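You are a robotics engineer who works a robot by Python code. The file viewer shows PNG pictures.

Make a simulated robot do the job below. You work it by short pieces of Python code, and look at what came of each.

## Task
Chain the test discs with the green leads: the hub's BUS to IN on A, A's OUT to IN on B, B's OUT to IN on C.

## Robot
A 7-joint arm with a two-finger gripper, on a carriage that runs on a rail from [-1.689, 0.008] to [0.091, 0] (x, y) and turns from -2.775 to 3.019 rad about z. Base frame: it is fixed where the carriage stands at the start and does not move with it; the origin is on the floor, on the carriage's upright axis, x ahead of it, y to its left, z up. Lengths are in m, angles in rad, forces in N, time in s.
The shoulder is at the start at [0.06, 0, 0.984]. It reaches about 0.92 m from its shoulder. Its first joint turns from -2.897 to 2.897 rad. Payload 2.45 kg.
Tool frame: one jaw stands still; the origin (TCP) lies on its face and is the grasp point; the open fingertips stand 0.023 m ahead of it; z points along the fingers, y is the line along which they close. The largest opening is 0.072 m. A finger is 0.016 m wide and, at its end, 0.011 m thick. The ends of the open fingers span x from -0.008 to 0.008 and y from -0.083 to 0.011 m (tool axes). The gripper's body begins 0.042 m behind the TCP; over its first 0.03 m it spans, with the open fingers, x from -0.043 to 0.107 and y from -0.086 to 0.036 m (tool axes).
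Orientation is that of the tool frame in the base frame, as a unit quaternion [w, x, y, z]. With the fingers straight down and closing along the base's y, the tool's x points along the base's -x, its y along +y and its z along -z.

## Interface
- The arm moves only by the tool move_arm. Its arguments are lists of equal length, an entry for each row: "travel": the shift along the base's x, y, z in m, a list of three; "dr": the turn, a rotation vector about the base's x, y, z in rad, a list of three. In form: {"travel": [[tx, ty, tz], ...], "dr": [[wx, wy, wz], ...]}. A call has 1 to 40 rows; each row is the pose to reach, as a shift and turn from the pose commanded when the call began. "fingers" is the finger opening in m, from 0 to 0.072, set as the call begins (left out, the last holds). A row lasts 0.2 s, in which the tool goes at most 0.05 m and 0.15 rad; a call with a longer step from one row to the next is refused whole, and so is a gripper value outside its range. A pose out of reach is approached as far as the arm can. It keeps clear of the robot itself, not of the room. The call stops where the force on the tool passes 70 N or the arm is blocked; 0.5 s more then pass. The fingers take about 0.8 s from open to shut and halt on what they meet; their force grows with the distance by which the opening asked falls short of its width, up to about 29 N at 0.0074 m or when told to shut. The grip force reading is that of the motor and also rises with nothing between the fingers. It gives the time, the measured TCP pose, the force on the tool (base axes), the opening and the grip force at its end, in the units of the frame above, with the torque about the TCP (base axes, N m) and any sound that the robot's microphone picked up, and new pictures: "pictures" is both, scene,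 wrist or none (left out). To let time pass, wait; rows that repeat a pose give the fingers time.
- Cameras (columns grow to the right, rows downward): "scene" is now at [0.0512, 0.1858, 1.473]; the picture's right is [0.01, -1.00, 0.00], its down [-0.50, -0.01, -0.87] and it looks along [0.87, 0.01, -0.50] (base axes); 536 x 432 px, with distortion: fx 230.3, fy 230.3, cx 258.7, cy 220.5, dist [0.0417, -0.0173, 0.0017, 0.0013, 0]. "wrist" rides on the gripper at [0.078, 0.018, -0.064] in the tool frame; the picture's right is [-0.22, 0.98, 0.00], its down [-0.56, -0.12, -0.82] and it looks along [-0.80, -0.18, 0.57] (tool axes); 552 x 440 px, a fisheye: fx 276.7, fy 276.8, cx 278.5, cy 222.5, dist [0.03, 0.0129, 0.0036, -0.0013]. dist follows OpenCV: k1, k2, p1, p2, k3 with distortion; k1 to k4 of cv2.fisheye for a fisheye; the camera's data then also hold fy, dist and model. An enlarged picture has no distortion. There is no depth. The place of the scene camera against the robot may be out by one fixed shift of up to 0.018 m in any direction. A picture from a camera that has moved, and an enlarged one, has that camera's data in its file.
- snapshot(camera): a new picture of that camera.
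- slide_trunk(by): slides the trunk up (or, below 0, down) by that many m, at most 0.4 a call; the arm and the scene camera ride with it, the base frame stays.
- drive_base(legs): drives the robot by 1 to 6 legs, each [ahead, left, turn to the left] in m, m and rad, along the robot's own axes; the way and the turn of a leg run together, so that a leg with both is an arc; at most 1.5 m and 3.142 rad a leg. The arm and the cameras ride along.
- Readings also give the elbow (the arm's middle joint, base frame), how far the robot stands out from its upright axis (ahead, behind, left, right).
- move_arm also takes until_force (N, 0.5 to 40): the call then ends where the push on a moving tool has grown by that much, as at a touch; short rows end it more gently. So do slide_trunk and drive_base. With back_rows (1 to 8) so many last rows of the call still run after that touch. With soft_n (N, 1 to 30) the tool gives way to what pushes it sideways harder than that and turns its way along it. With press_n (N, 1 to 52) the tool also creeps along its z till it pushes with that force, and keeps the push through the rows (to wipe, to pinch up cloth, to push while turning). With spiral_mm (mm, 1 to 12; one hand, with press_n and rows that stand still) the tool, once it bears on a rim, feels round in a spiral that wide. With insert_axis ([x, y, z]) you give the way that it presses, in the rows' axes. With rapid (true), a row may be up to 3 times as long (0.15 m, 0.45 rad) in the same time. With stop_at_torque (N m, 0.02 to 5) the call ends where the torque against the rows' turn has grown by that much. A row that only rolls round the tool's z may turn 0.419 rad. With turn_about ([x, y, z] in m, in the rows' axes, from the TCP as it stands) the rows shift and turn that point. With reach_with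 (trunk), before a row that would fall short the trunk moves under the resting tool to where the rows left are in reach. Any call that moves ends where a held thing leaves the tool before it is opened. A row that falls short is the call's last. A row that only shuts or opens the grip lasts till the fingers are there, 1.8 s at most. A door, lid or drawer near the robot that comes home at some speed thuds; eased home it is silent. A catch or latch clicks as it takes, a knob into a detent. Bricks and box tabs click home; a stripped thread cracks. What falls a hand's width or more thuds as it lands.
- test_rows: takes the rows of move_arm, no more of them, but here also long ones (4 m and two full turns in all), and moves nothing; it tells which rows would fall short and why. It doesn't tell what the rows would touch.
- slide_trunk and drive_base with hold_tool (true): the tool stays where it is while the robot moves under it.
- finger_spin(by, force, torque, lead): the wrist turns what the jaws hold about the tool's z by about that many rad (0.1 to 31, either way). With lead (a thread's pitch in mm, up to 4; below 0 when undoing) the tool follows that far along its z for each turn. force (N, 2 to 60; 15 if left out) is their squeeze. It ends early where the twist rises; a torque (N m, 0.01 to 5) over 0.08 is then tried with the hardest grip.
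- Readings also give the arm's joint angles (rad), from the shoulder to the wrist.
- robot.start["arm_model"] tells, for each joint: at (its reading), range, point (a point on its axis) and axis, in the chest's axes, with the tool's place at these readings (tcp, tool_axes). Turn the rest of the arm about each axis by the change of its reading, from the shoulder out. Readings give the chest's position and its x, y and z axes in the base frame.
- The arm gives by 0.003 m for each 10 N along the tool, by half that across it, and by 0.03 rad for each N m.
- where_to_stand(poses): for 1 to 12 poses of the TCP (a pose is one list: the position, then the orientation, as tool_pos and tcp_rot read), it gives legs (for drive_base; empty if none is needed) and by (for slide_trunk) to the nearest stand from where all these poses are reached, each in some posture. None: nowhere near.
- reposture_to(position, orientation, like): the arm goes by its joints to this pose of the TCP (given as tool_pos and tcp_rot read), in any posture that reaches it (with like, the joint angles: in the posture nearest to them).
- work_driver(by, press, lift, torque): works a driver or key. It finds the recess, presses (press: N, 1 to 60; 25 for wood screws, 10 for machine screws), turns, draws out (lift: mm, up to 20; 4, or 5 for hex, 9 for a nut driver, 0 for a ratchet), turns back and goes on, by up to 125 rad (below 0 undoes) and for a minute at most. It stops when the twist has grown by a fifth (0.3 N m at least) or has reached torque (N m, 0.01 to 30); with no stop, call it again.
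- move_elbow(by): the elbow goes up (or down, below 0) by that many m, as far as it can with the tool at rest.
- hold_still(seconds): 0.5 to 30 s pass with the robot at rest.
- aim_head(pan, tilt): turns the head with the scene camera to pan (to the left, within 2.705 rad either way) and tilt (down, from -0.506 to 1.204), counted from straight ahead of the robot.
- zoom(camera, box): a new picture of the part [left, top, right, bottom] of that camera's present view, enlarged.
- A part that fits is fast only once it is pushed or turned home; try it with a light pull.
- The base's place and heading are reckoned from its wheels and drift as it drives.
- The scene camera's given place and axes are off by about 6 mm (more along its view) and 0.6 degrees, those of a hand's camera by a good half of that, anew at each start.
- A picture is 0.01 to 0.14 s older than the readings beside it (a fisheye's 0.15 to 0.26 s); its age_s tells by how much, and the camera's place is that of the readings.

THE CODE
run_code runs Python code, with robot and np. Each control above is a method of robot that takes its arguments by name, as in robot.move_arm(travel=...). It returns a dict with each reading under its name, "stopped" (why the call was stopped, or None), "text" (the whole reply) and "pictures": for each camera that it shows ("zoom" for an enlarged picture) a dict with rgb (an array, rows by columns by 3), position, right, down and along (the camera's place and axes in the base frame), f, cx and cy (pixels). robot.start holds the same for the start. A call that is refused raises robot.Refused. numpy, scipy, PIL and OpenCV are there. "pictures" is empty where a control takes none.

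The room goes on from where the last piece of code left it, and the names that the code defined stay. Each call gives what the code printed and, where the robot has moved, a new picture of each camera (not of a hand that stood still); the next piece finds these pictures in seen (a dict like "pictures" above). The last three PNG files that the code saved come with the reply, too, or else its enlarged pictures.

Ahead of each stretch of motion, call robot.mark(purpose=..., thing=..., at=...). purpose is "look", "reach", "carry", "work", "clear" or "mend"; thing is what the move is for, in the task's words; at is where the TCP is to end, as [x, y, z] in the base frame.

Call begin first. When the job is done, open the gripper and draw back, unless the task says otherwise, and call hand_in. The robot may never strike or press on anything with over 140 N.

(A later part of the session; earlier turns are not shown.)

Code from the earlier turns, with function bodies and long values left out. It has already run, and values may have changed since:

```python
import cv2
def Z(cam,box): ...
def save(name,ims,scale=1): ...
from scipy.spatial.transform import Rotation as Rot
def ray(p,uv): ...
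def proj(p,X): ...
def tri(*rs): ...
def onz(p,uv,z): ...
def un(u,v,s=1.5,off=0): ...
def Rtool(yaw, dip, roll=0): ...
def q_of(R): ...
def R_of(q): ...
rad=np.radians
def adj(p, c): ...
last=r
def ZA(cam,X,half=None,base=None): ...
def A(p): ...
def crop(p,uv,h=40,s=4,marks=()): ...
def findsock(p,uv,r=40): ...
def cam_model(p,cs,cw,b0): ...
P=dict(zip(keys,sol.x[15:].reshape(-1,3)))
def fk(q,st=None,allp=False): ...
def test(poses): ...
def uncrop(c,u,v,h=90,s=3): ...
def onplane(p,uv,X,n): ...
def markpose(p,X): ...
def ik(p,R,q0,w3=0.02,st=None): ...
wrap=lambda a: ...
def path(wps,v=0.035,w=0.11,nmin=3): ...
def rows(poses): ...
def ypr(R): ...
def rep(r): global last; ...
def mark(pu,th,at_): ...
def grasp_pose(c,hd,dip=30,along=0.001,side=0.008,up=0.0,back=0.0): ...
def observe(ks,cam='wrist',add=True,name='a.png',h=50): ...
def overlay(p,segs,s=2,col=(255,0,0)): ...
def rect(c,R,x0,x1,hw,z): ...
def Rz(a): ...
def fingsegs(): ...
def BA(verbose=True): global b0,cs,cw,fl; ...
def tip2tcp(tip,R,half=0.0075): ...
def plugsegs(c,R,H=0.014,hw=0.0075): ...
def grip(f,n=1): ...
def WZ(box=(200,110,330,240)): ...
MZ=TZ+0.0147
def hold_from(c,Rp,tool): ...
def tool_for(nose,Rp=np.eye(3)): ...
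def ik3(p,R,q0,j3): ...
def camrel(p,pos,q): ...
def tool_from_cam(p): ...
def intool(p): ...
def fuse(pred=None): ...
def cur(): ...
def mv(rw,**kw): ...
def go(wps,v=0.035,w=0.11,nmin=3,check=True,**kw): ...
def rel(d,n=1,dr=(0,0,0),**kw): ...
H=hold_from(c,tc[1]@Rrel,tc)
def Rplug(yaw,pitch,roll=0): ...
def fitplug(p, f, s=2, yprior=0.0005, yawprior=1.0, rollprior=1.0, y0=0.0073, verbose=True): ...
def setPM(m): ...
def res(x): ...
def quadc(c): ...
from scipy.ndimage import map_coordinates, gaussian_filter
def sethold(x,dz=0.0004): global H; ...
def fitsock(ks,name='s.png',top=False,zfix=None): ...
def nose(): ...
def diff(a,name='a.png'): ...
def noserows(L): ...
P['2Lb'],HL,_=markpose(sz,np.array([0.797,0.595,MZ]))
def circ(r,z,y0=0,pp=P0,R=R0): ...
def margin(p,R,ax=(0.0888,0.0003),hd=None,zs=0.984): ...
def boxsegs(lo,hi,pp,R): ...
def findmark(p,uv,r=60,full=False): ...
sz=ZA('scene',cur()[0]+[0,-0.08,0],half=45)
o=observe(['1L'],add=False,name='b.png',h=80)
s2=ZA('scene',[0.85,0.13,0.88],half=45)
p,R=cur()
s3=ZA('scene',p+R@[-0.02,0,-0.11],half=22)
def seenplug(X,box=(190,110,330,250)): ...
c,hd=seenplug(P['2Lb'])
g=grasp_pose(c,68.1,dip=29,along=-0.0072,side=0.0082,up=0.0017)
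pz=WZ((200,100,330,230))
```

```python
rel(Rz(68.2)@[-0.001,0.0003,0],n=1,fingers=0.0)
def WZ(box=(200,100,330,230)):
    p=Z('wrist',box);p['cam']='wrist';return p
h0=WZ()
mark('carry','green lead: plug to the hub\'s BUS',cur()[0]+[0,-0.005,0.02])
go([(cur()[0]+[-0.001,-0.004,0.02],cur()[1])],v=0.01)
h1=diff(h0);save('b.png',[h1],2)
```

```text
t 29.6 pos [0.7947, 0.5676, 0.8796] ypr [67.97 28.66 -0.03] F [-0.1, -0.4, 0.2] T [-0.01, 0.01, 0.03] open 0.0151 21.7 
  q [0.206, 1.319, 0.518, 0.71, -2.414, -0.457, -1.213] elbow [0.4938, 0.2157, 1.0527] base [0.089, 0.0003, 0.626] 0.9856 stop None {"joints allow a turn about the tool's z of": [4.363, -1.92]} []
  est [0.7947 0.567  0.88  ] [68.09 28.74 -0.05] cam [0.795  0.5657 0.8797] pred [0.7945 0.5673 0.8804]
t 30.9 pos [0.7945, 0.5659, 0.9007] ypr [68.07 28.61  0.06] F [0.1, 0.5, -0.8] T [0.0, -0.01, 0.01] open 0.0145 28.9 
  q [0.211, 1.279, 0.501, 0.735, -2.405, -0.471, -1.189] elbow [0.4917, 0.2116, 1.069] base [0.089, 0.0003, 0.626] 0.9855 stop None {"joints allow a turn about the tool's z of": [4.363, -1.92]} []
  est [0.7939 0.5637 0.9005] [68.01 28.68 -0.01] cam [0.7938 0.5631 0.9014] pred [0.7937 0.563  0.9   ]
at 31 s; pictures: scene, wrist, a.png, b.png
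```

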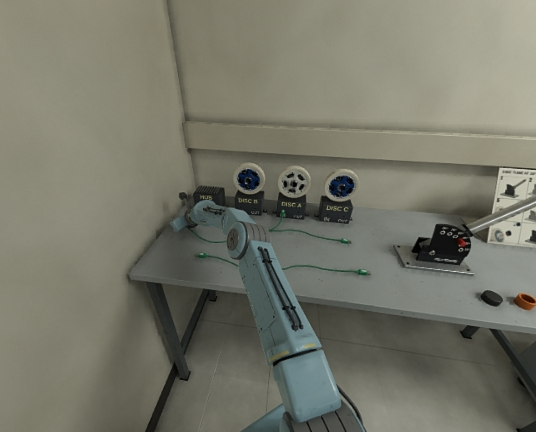

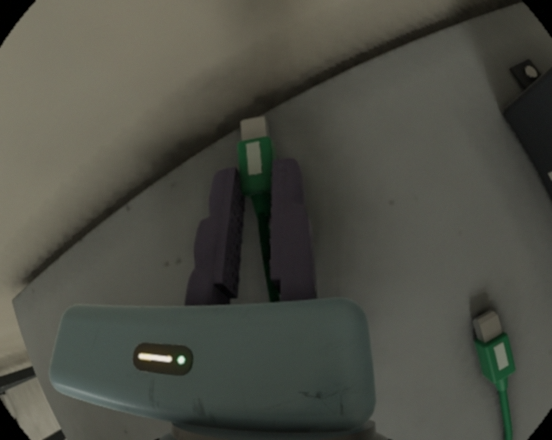

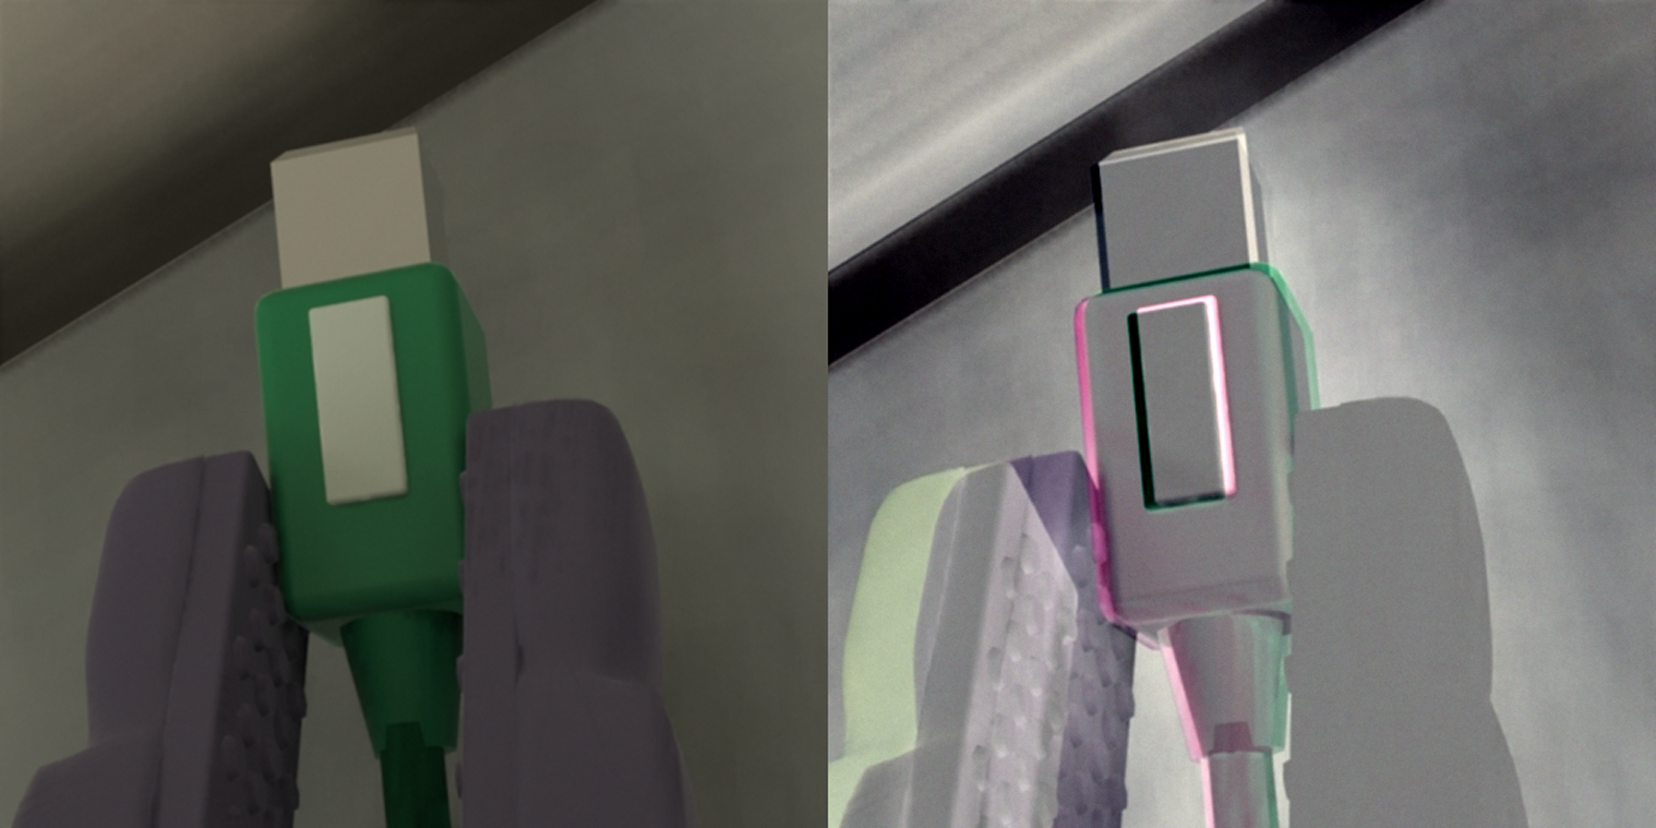

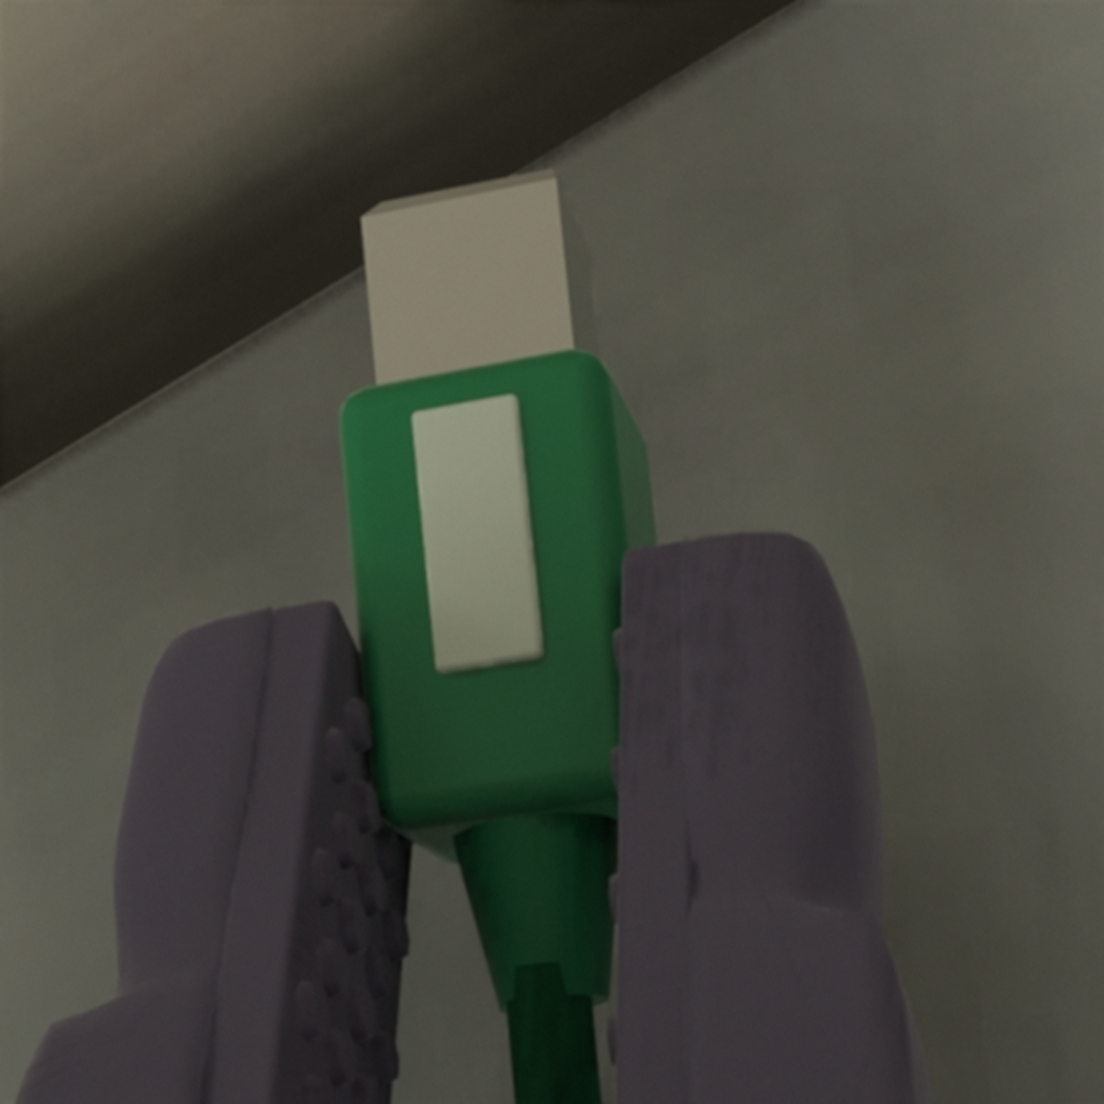

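```python
f=dict(mFL=(411.5,411),mFR=(517,393),mRR=(543,656),mRL=(436,672),nL=(361,216),nR=(555.5,178),tL=(381,201),tR=(553,169),rL=(503,1009),rR=(608,998))
xb=fitplug(h1,f);sethold(xb);print(H[0])
for yaw in (8,10,13,15):
    print(yaw,[round(1000*margin(*tool_for(P['BUS']+[d,0,0],Rplug(yaw,pt))),1) for d,pt in ((-0.012,0),(0,0),(0.004,0),(0.004,5),(0.008,5))])
so=tool_for(P['BUS']+Rz(13)@[-0.013,0,0.001],Rplug(13,3));print(so[0],ypr(so[1]))
q0=np.array(last['joint angles']);q1,e=ik3(*so,[0.1,1.3,0.3,0.6,-1.5,0.5,-1.8],0.4);print(q1,e)
for t in np.linspace(0,1,7):
    p,R=fk(q0+(q1-q0)*t);print(p,ypr(R),p+R@H[0])
```

```text
mark [ 0.0279  0.0074 -0.0084] yaw,pitch,roll [-0.039  -1.6387  0.1605] cost 38.4524785640695 sd [0.0001 0.0001 0.0004 0.1138 0.2977 0.3792]
[ 0.0112 -0.0074  0.0523]
8 [np.float64(11.0), np.float64(1.3), np.float64(-2.0), np.float64(5.3), np.float64(2.0)]
10 [np.float64(14.1), np.float64(4.3), np.float64(1.0), np.float64(8.4), np.float64(5.1)]
13 [np.float64(18.2), np.float64(8.2), np.float64(4.9), np.float64(12.5), np.float64(9.2)]
15 [np.float64(20.5), np.float64(10.5), np.float64(7.1), np.float64(14.9), np.float64(11.5)]
[0.8818 0.4735 0.9107] [12.953  25.3613 -0.1809]
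[ 0.1489  1.2667  0.4     0.73   -1.8781  0.5723 -1.7534] 6.470745229265798e-08
[0.7938 0.5654 0.9008] [67.9536 28.6438 -0.0448] [0.8061 0.6157 0.8856]
[0.8165 0.5627 0.9121] [59.198  24.6376 -0.4628] [0.8368 0.6114 0.9004]
[0.8377 0.5536 0.92  ] [50.2194 21.9456 -0.3751] [0.8657 0.5988 0.9108]
[0.8561 0.5389 0.9238] [41.0394 20.6671 -0.0314] [0.8911 0.5792 0.9158]
[0.8703 0.5197 0.9234] [31.7261 20.8413  0.3004] [0.9114 0.5538 0.9153]
[0.8791 0.4974 0.9189] [22.3525 22.4391  0.3427] [0.925  0.5243 0.9093]
[0.8818 0.4735 0.9107] [12.9522 25.3633 -0.1812] [0.9308 0.4924 0.8983]
at 31 s; pictures: none, as the robot has not moved
```

```python
so=tool_for(P['BUS']+Rz(10)@[-0.013,0,0.0005],Rplug(10,6))
q1,e=ik3(*so,q1,0.4);print(q1)
w=[fk(q0+(q1-q0)*t) for t in (0.17,0.33,0.5,0.67,0.83)]+[so]
mark('carry','green lead: plug to the hub\'s BUS',so[0])
go(w,w=0.07)
h2=diff(h1)
e=fitsock(['BUS'])
e=fitsock(['BUS'],zfix=0.001)
```

```text
[ 0.1298  1.2857  0.4     0.7249 -2.0257  0.648  -1.6322]
t 34.7 pos [0.8802, 0.478, 0.9067] ypr [ 9.89 22.6  -0.17] F [0.2, -0.1, -1.4] T [0.0, 0.03, 0.01] open 0.0145 29.1 
  q [-0.031, 1.267, -0.119, 0.716, -1.513, 0.426, -1.566] elbow [0.456, 0.2745, 1.0679] base [0.089, 0.0003, 0.626] 0.9853 stop None {"joints allow a turn about the tool's z of": [6.109, -1.396]} []
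  est [0.8799 0.4768 0.9071] [ 9.9  22.46 -0.2 ] cam [0.879  0.4759 0.9068] pred [0.8801 0.4767 0.9074]
socket seen [0.9439 0.4948 0.8974] offset [ 0.0004 -0.0005  0.    ] socket-nose [0.0143 0.0026 0.0003] plug ypr [ 9.8806  5.8647 -0.0988]
socket seen [0.9431 0.4945 0.8983] offset [-0.0004 -0.0009  0.001 ] socket-nose [0.0135 0.0022 0.0013] plug ypr [ 9.8806  5.8647 -0.0988]
at 35 s; pictures: scene, wrist, a.png, s.png
```

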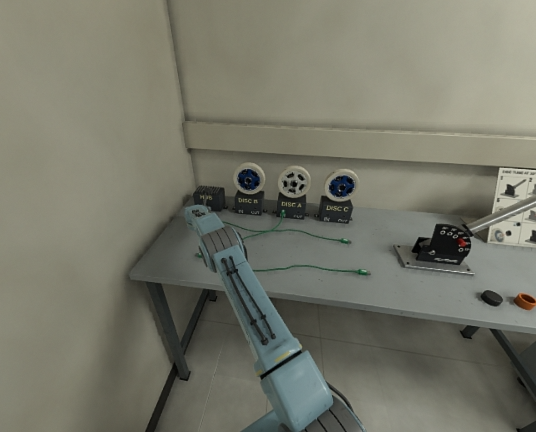

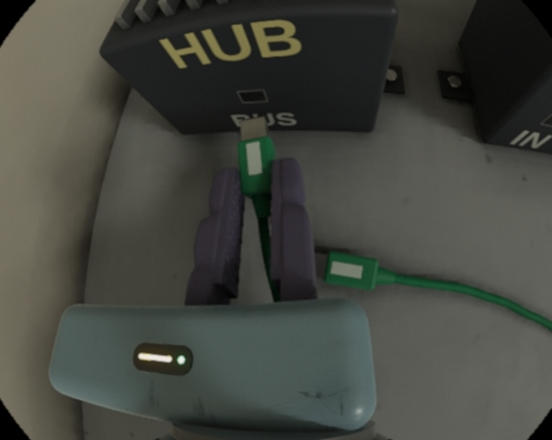

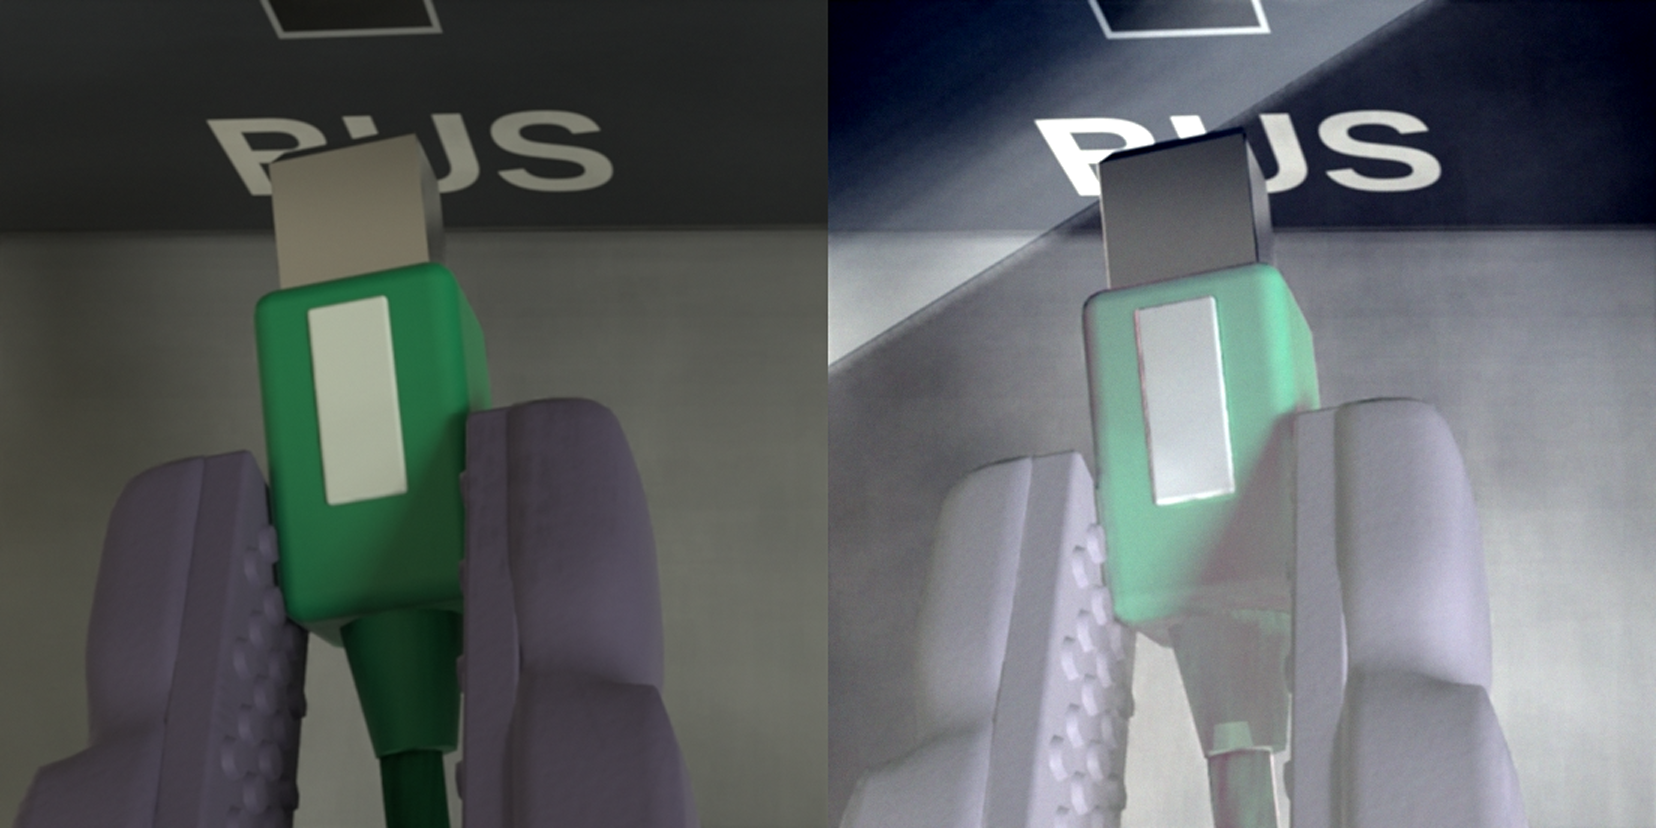

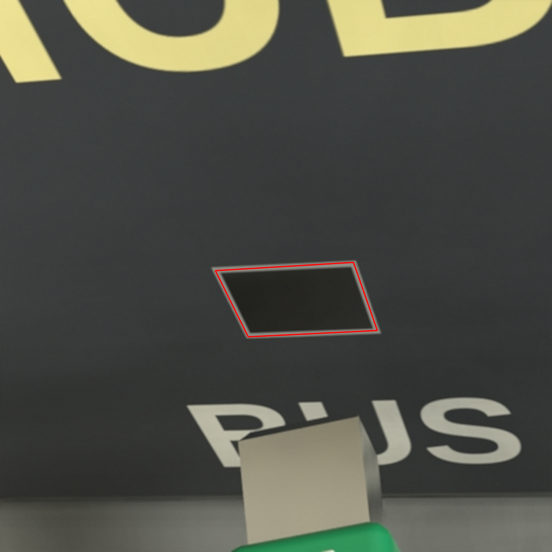

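```python
d=np.array([0.0143,0.0026,0.0003])-Rplug(10,6)@[0.003,0,0]
go([(cur()[0]+d,cur()[1])],v=0.005)
e=fitsock(['BUS'],top=True);e=fitsock(['BUS'],top=True,zfix=0.0004+tool_from_cam(robot.snapshot(camera='wrist')['pictures']['wrist'])[0][2]-cur()[0][2])
h3=diff(h2);print(margin(*cur()))
```

```text
t 36.2 pos [0.8917, 0.4785, 0.9062] ypr [ 9.96 22.61 -0.24] F [-0.1, -0.2, -0.2] T [0.01, 0.0, -0.01] open 0.0145 28.8 
  q [0.002, 1.318, -0.044, 0.597, -1.44, 0.463, -1.742] elbow [0.4619, 0.2716, 1.0497] base [0.089, 0.0003, 0.626] 0.9853 stop None {"joints allow a turn about the tool's z of": [5.934, -1.222]} []
  est [0.8913 0.4784 0.907 ] [ 9.9  22.49 -0.23] cam [0.8909 0.4773 0.9076] pred [0.8912 0.4789 0.9071]
socket seen [0.9448 0.4948 0.8976] offset [ 0.0013 -0.0006  0.0003] socket-nose [ 0.0033  0.0011 -0.0003] plug ypr [ 9.9393  5.9279 -0.1009]
socket seen [0.9443 0.4945 0.8984] offset [ 0.0008 -0.0009  0.001 ] socket-nose [0.0028 0.0009 0.0004] plug ypr [ 9.9393  5.9279 -0.1009]
0.014420384853588986
at 36 s; pictures: scene, wrist, s.png, a.png
```

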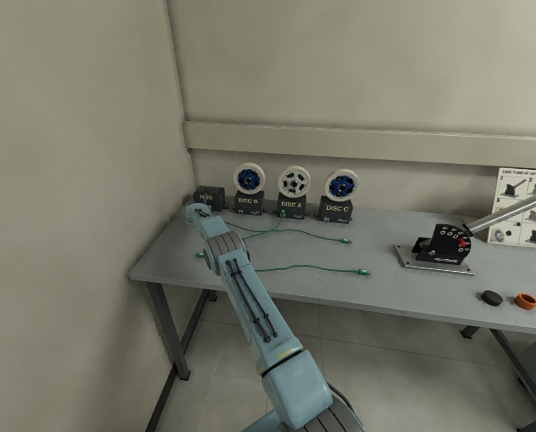

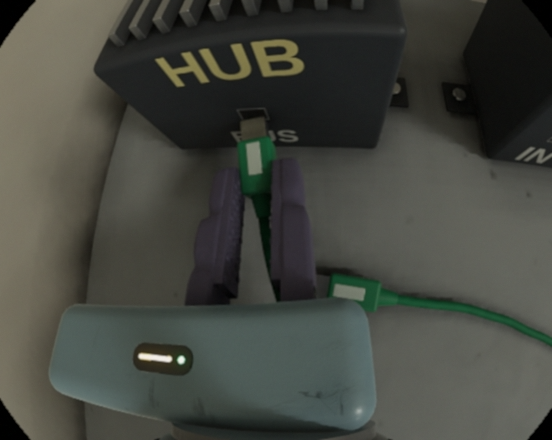

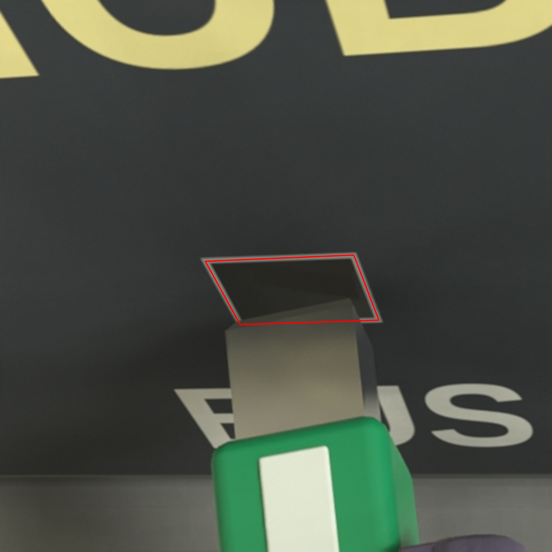

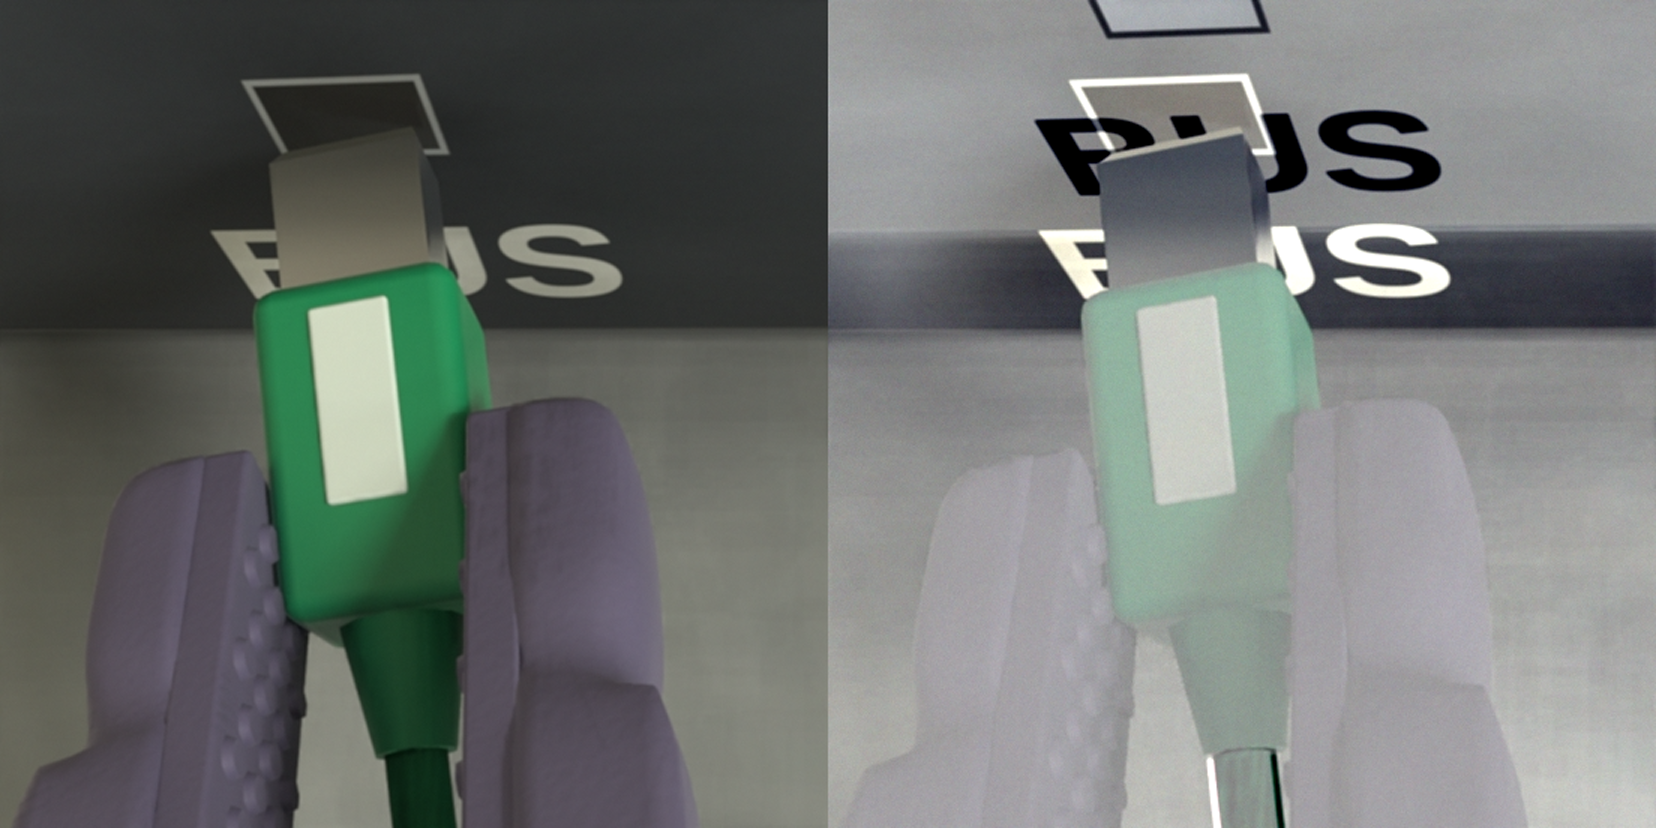

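```python
mark('work','green lead: plug into the hub\'s BUS',cur()[0]+[0.016,0.002,0])
L=[(np.array(d),[0,0,0]) for d in ([.001,.0007,0],[.003,.001,0],[.005,.0012,.0001],[.007,.0014,.0002],[.009,.0015,.0003],[.0105,.0016,.0004])]
print(robot.test_rows(**noserows(L))['text'])
mv(noserows(L),until_force=9)
h4=diff(h3);print(margin(*cur()))
```

```text
every row is in reach
t 37.6 pos [0.8958, 0.4803, 0.9081] ypr [ 9.72 22.45 -0.22] F [0.6, -1.8, 1.3] T [-0.01, -0.06, -0.12] open 0.0145 28.8 
  q [0.014, 1.358, 0.0, 0.506, -1.396, 0.497, -1.85] elbow [0.4666, 0.2672, 1.0344] base [0.0891, 0.0003, 0.624] 0.9853 stop stopped in row 5: the force on the tool changed by as much as was asked; the commanded pose now lies on the row's line, as far along as the tool got {"joints allow a turn about the tool's z of": [5.76, -1.047], 'stopped in row 5': "the force on the tool changed by as much as was asked; the commanded pose now lies on the row's line, as far along as the tool got"} []
  est [0.8958 0.48   0.9075] [ 9.62 22.38 -0.28] cam [0.8958 0.4796 0.907 ] pred None
0.009581894455822915
at 38 s; pictures: scene, wrist, a.png
```

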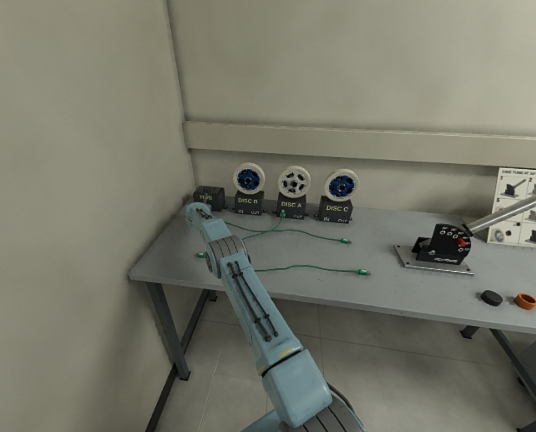

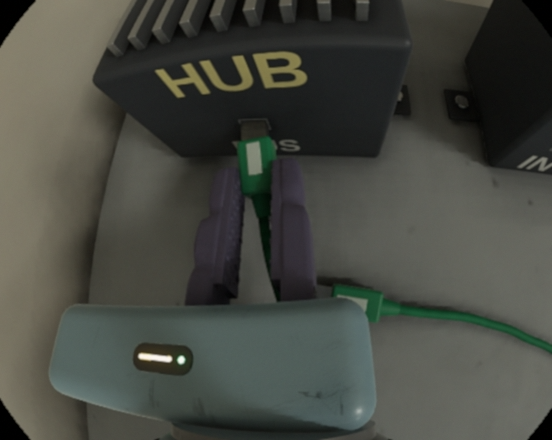

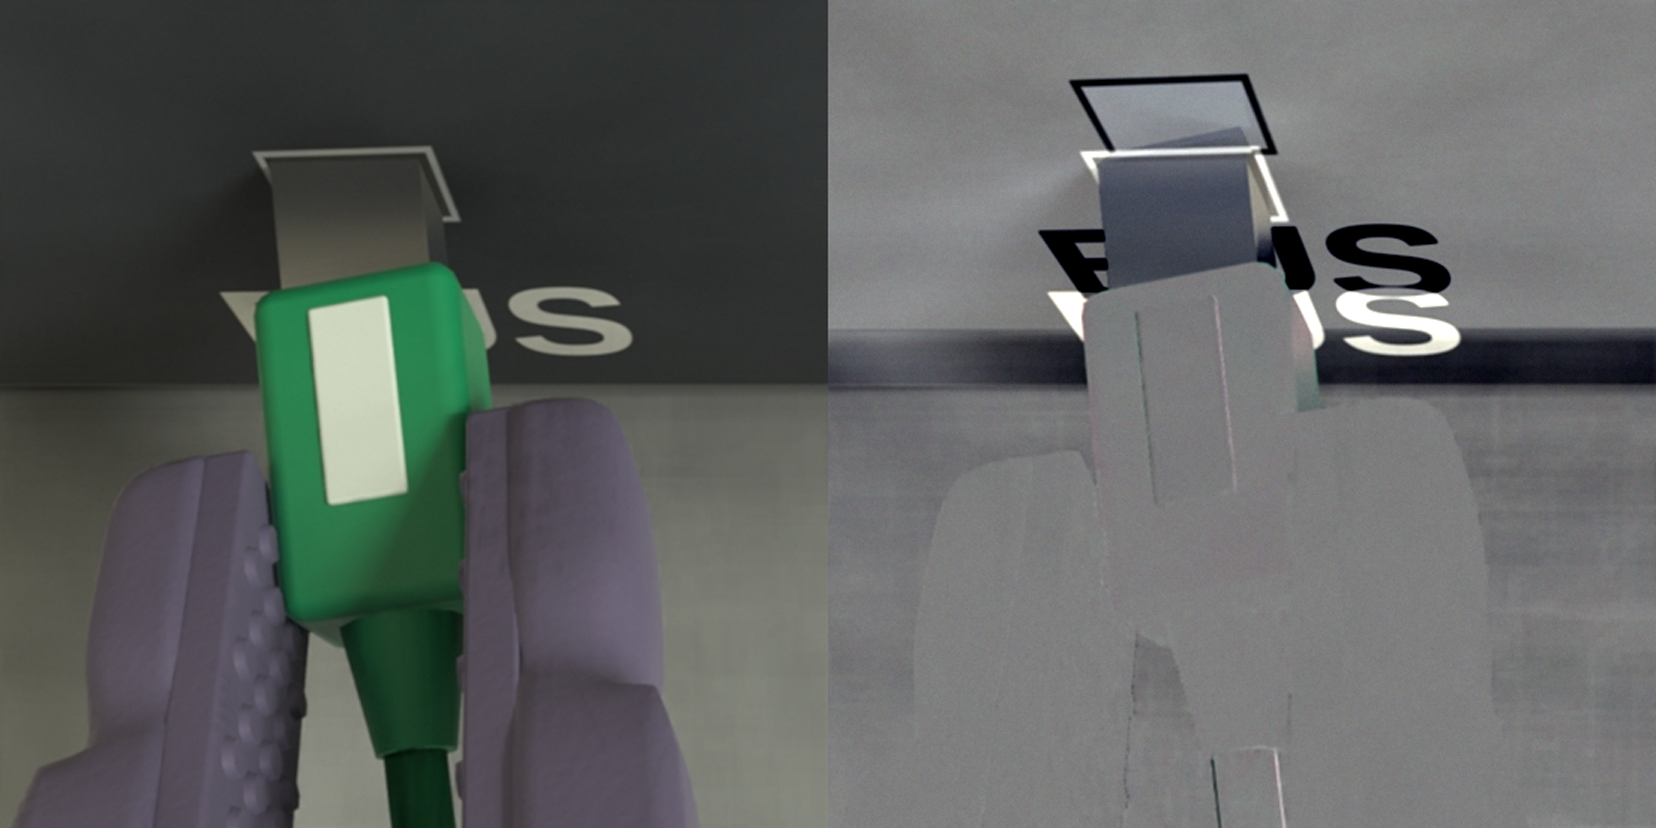

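```python
def pivot_rows(yaw1,pitch1,drel,adv,n):
    p,R=cur();Rp=R@H[1];n0=nose();e=Rot.from_matrix(Rp).as_euler('ZYX',degrees=True)*[1,-1,1]
    Gp=np.array([-0.0342,0,0.0027]);Gt=H[0]+H[1]@Gp;out=[]
    for i in range(1,n+1):
        t=i/n;Rp2=Rplug(e[0]+(yaw1-e[0])*t,e[1]+(pitch1-e[1])*t,e[2]);H1=H[1]@Rplug(0,-drel*t);R2=Rp2@H1.T
        a=np.array(adv(t));out.append((n0+a+Rp2@Gp-R2@Gt,R2))
    return out,(Gt-H1@Gp,H1)
ps,Hn=pivot_rows(6,1,13.5,lambda t:[0.001+0.001*t,-0.0003,0.0008],9)
print([round(1000*margin(*a),1) for a in ps],ps[-1][0],ypr(ps[-1][1]))
t=robot.test_rows(**rows(ps));print(t['text'])
if 'every' in t['text']:
    mv(rows(ps),fingers=0.0125)
    h5=diff(h4);save('b.png',[h5],2);print(margin(*cur()))
```

```text
[np.float64(9.4), np.float64(9.7), np.float64(9.9), np.float64(10.1), np.float64(10.2), np.float64(10.1), np.float64(10.1), np.float64(9.9), np.float64(9.6)] [0.8956 0.4828 0.9085] [ 5.9313 13.8612 -0.2685]
every row is in reach
t 39.7 pos [0.8951, 0.4832, 0.9066] ypr [ 6.24 14.58 -0.43] F [-2.8, -1.1, -2.1] T [-0.03, 0.15, 0.04] open 0.0148 9.9 
  q [-0.059, 1.386, -0.222, 0.529, -1.571, 0.513, -1.475] elbow [0.4566, 0.2845, 1.0229] base [0.089, 0.0003, 0.626] 0.9853 stop None {"joints allow a turn about the tool's z of": [4.363, -1.571]} []
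  est [0.8952 0.4827 0.9077] [ 6.09 14.22 -0.34] cam [0.8943 0.4819 0.9074] pred [0.8956 0.4828 0.9085]
0.010083053395683272
at 40 s; pictures: scene, wrist, a.png, b.png
```

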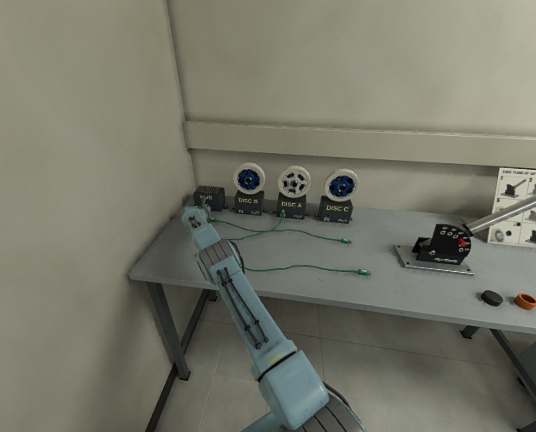

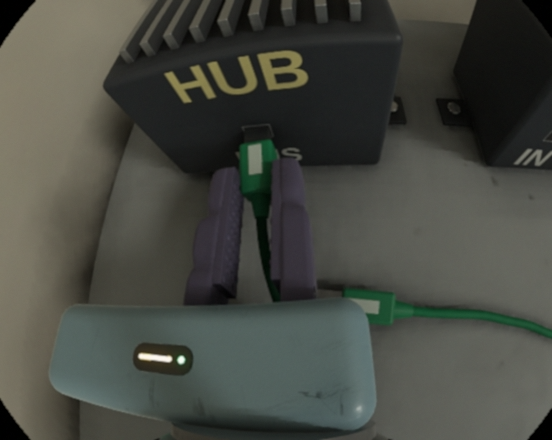

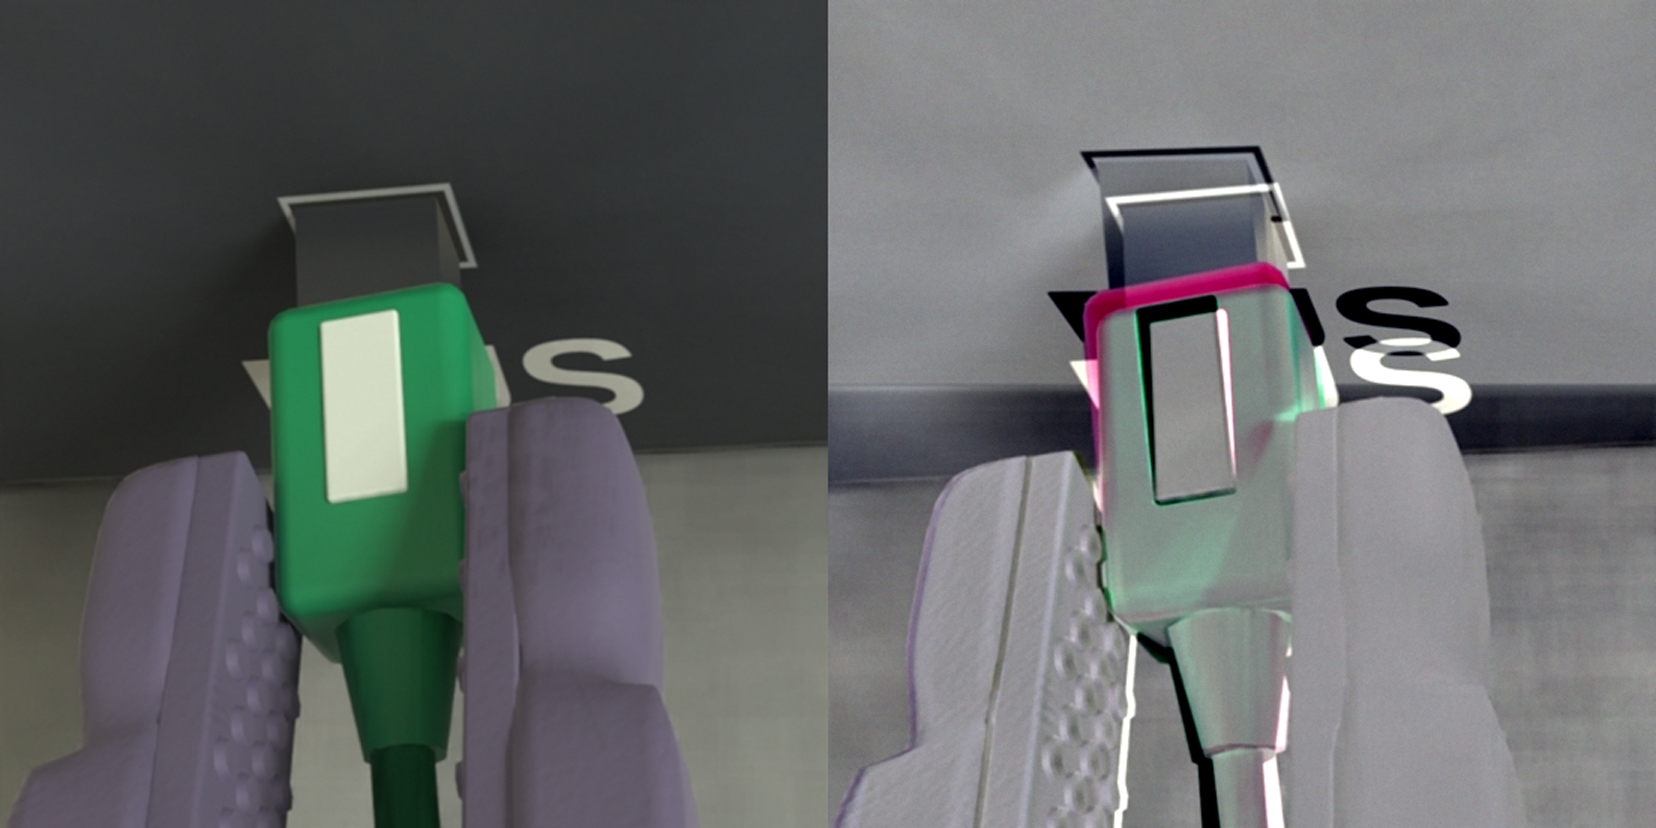

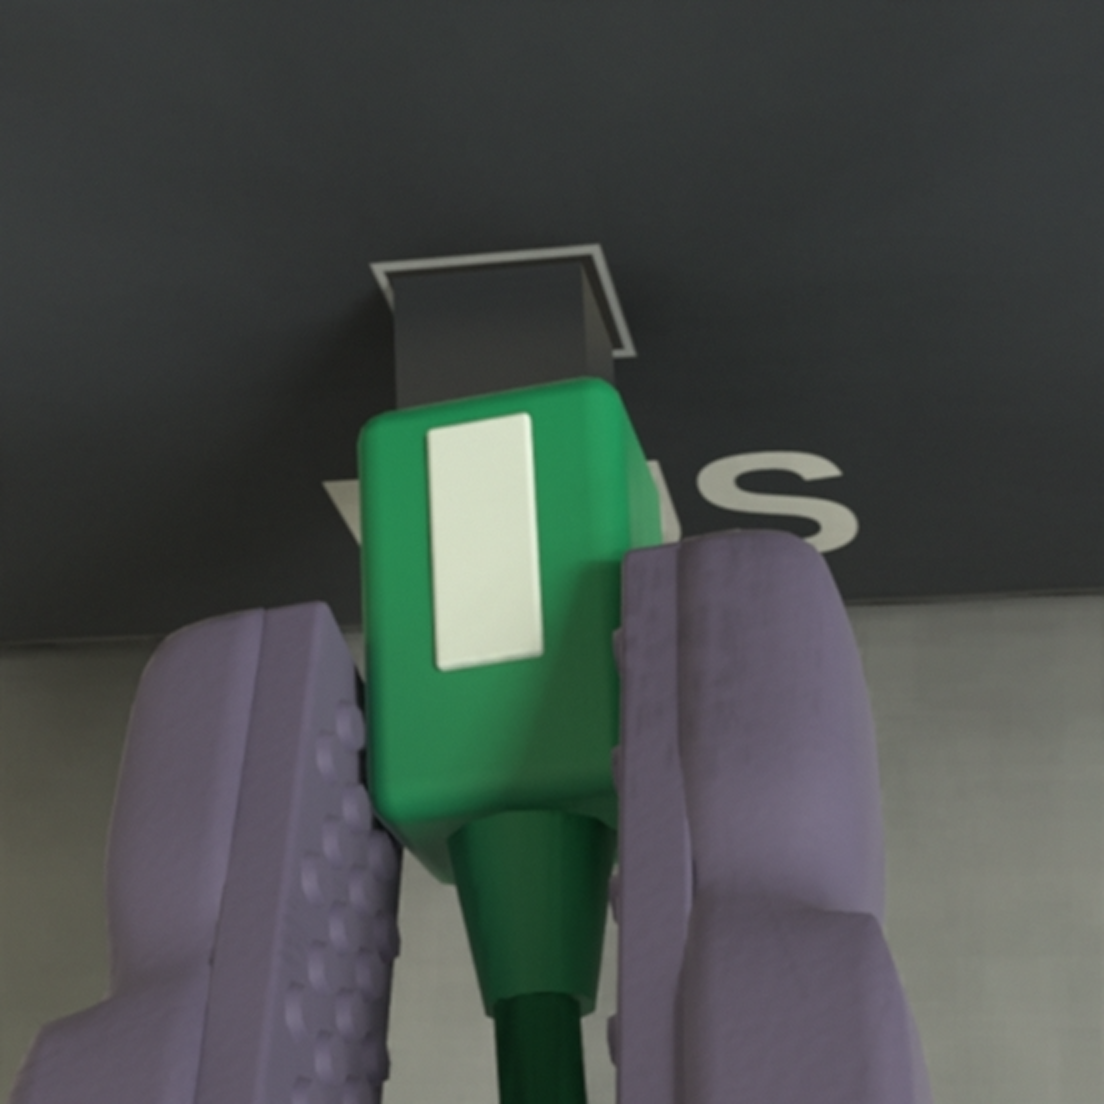

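```python
f=dict(mFL=(427,430),mFR=(529,411.5),mRR=(543,653),mRL=(438,670),rL=(487,1017),rR=(595,1010))
xb=fitplug(h5,f,y0=0.0074,yawprior=0.3,rollprior=0.3);sethold(xb);print(H[0],Hn[0])
def depth(p,uvs,s=2):
    # uvs: outer top-left, top-right corners of socket frame ; plane z=+0.0053 in plug frame
    q=intool(p);X=[H[1].T@(onplane(q,un(*u,s),H[0]+H[1]@[0,0,0.0053],H[1][:,2])-H[0]) for u in uvs];print('frame corners in plug frame',X, 'yaw',np.degrees(np.arctan2(X[0][0]-X[1][0],X[0][1]-X[1][1])))
depth(h5,[(369,264),(600,243)])
print(Rot.from_matrix(cur()[1]@H[1]).as_euler('ZYX',degrees=True)*[1,-1,1],nose())
for y1,a in ((5,0.006),(4,0.005),(4,0.007),(3,0.005),(5,0.009)):
    ps,_=pivot_rows(y1,2.5,0,lambda t:[a*t,0,0],5);print(y1,a,round(1000*margin(*ps[-1]),1),ypr(ps[-1][1]),robot.test_rows(**rows(ps))['text'])
```

```text
mark [ 0.0281  0.0075 -0.0102] yaw,pitch,roll [ -0.2916 -10.1852   0.0694] cost 3.4944084618152194 sd [0.0002 0.0001 0.0005 0.1851 0.6022 0.2848]
[ 0.0061 -0.0074  0.0537] [ 0.0035 -0.0074  0.0547]
frame corners in plug frame [array([-0.0024,  0.0068,  0.0053]), array([-0.0039, -0.0074,  0.0053])] yaw 6.0688807384641175
[ 5.9178  5.594  -0.1781] [0.9476 0.4957 0.9004]
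5 0.006 1.2 [ 5.1767 17.3159 -0.3261] every row is in reach
4 0.005 0.1 [ 4.1767 17.3159 -0.3261] every row is in reach
4 0.007 -1.5 [ 4.1767 17.3159 -0.3261] every row is in reach
3 0.005 -2.0 [ 3.1767 17.3159 -0.3261] every row is in reach
5 0.009 -1.2 [ 5.1767 17.3159 -0.3261] every row is in reach
at 40 s; pictures: scene, wrist
```

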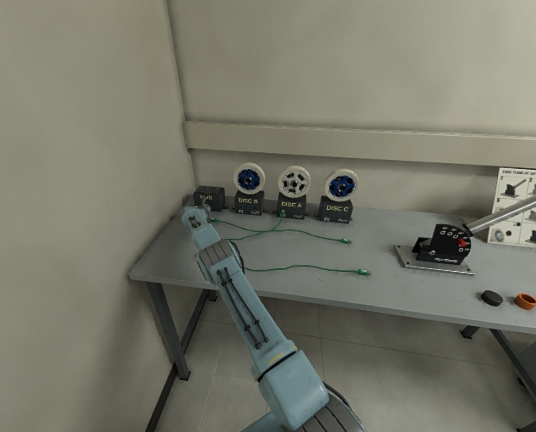

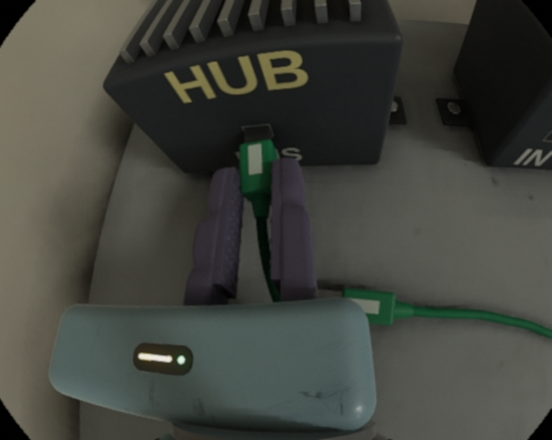

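```python
xb[4]=-12.5;sethold(xb)
L=[(np.array([0.006*t,0,0.0006*t]),[0,-rad(0.7)*t,-rad(1.6)*t]) for t in np.linspace(1/6,1,6)]
rw=noserows(L);print(margin(cur()[0]+rw['travel'][-1],Rot.from_rotvec(rw['dr'][-1]).as_matrix()@cur()[1]),robot.test_rows(**rw)['text'])
mv(rw)
h6=diff(h5);save('b.png',[h6],2);print(margin(*cur()))
```

```text
0.002531138957001744 every row is in reach
t 41.1 pos [0.9004, 0.4844, 0.9076] ypr [ 4.92 13.6  -0.47] F [-7.6, -4.1, -1.6] T [-0.03, 0.12, -0.1] open 0.0148 10.1 
  q [-0.042, 1.452, -0.178, 0.382, -1.511, 0.576, -1.621] elbow [0.4609, 0.2807, 0.9967] base [0.089, 0.0003, 0.626] 0.9853 stop None {"joints allow a turn about the tool's z of": [4.887, -1.396]} []
  est [0.9003 0.484  0.9081] [ 4.69 13.52 -0.43] cam [0.8992 0.4832 0.9093] pred [0.9007 0.4842 0.9077]
0.0033780497233560913
at 41 s; pictures: scene, wrist, a.png, b.png
```

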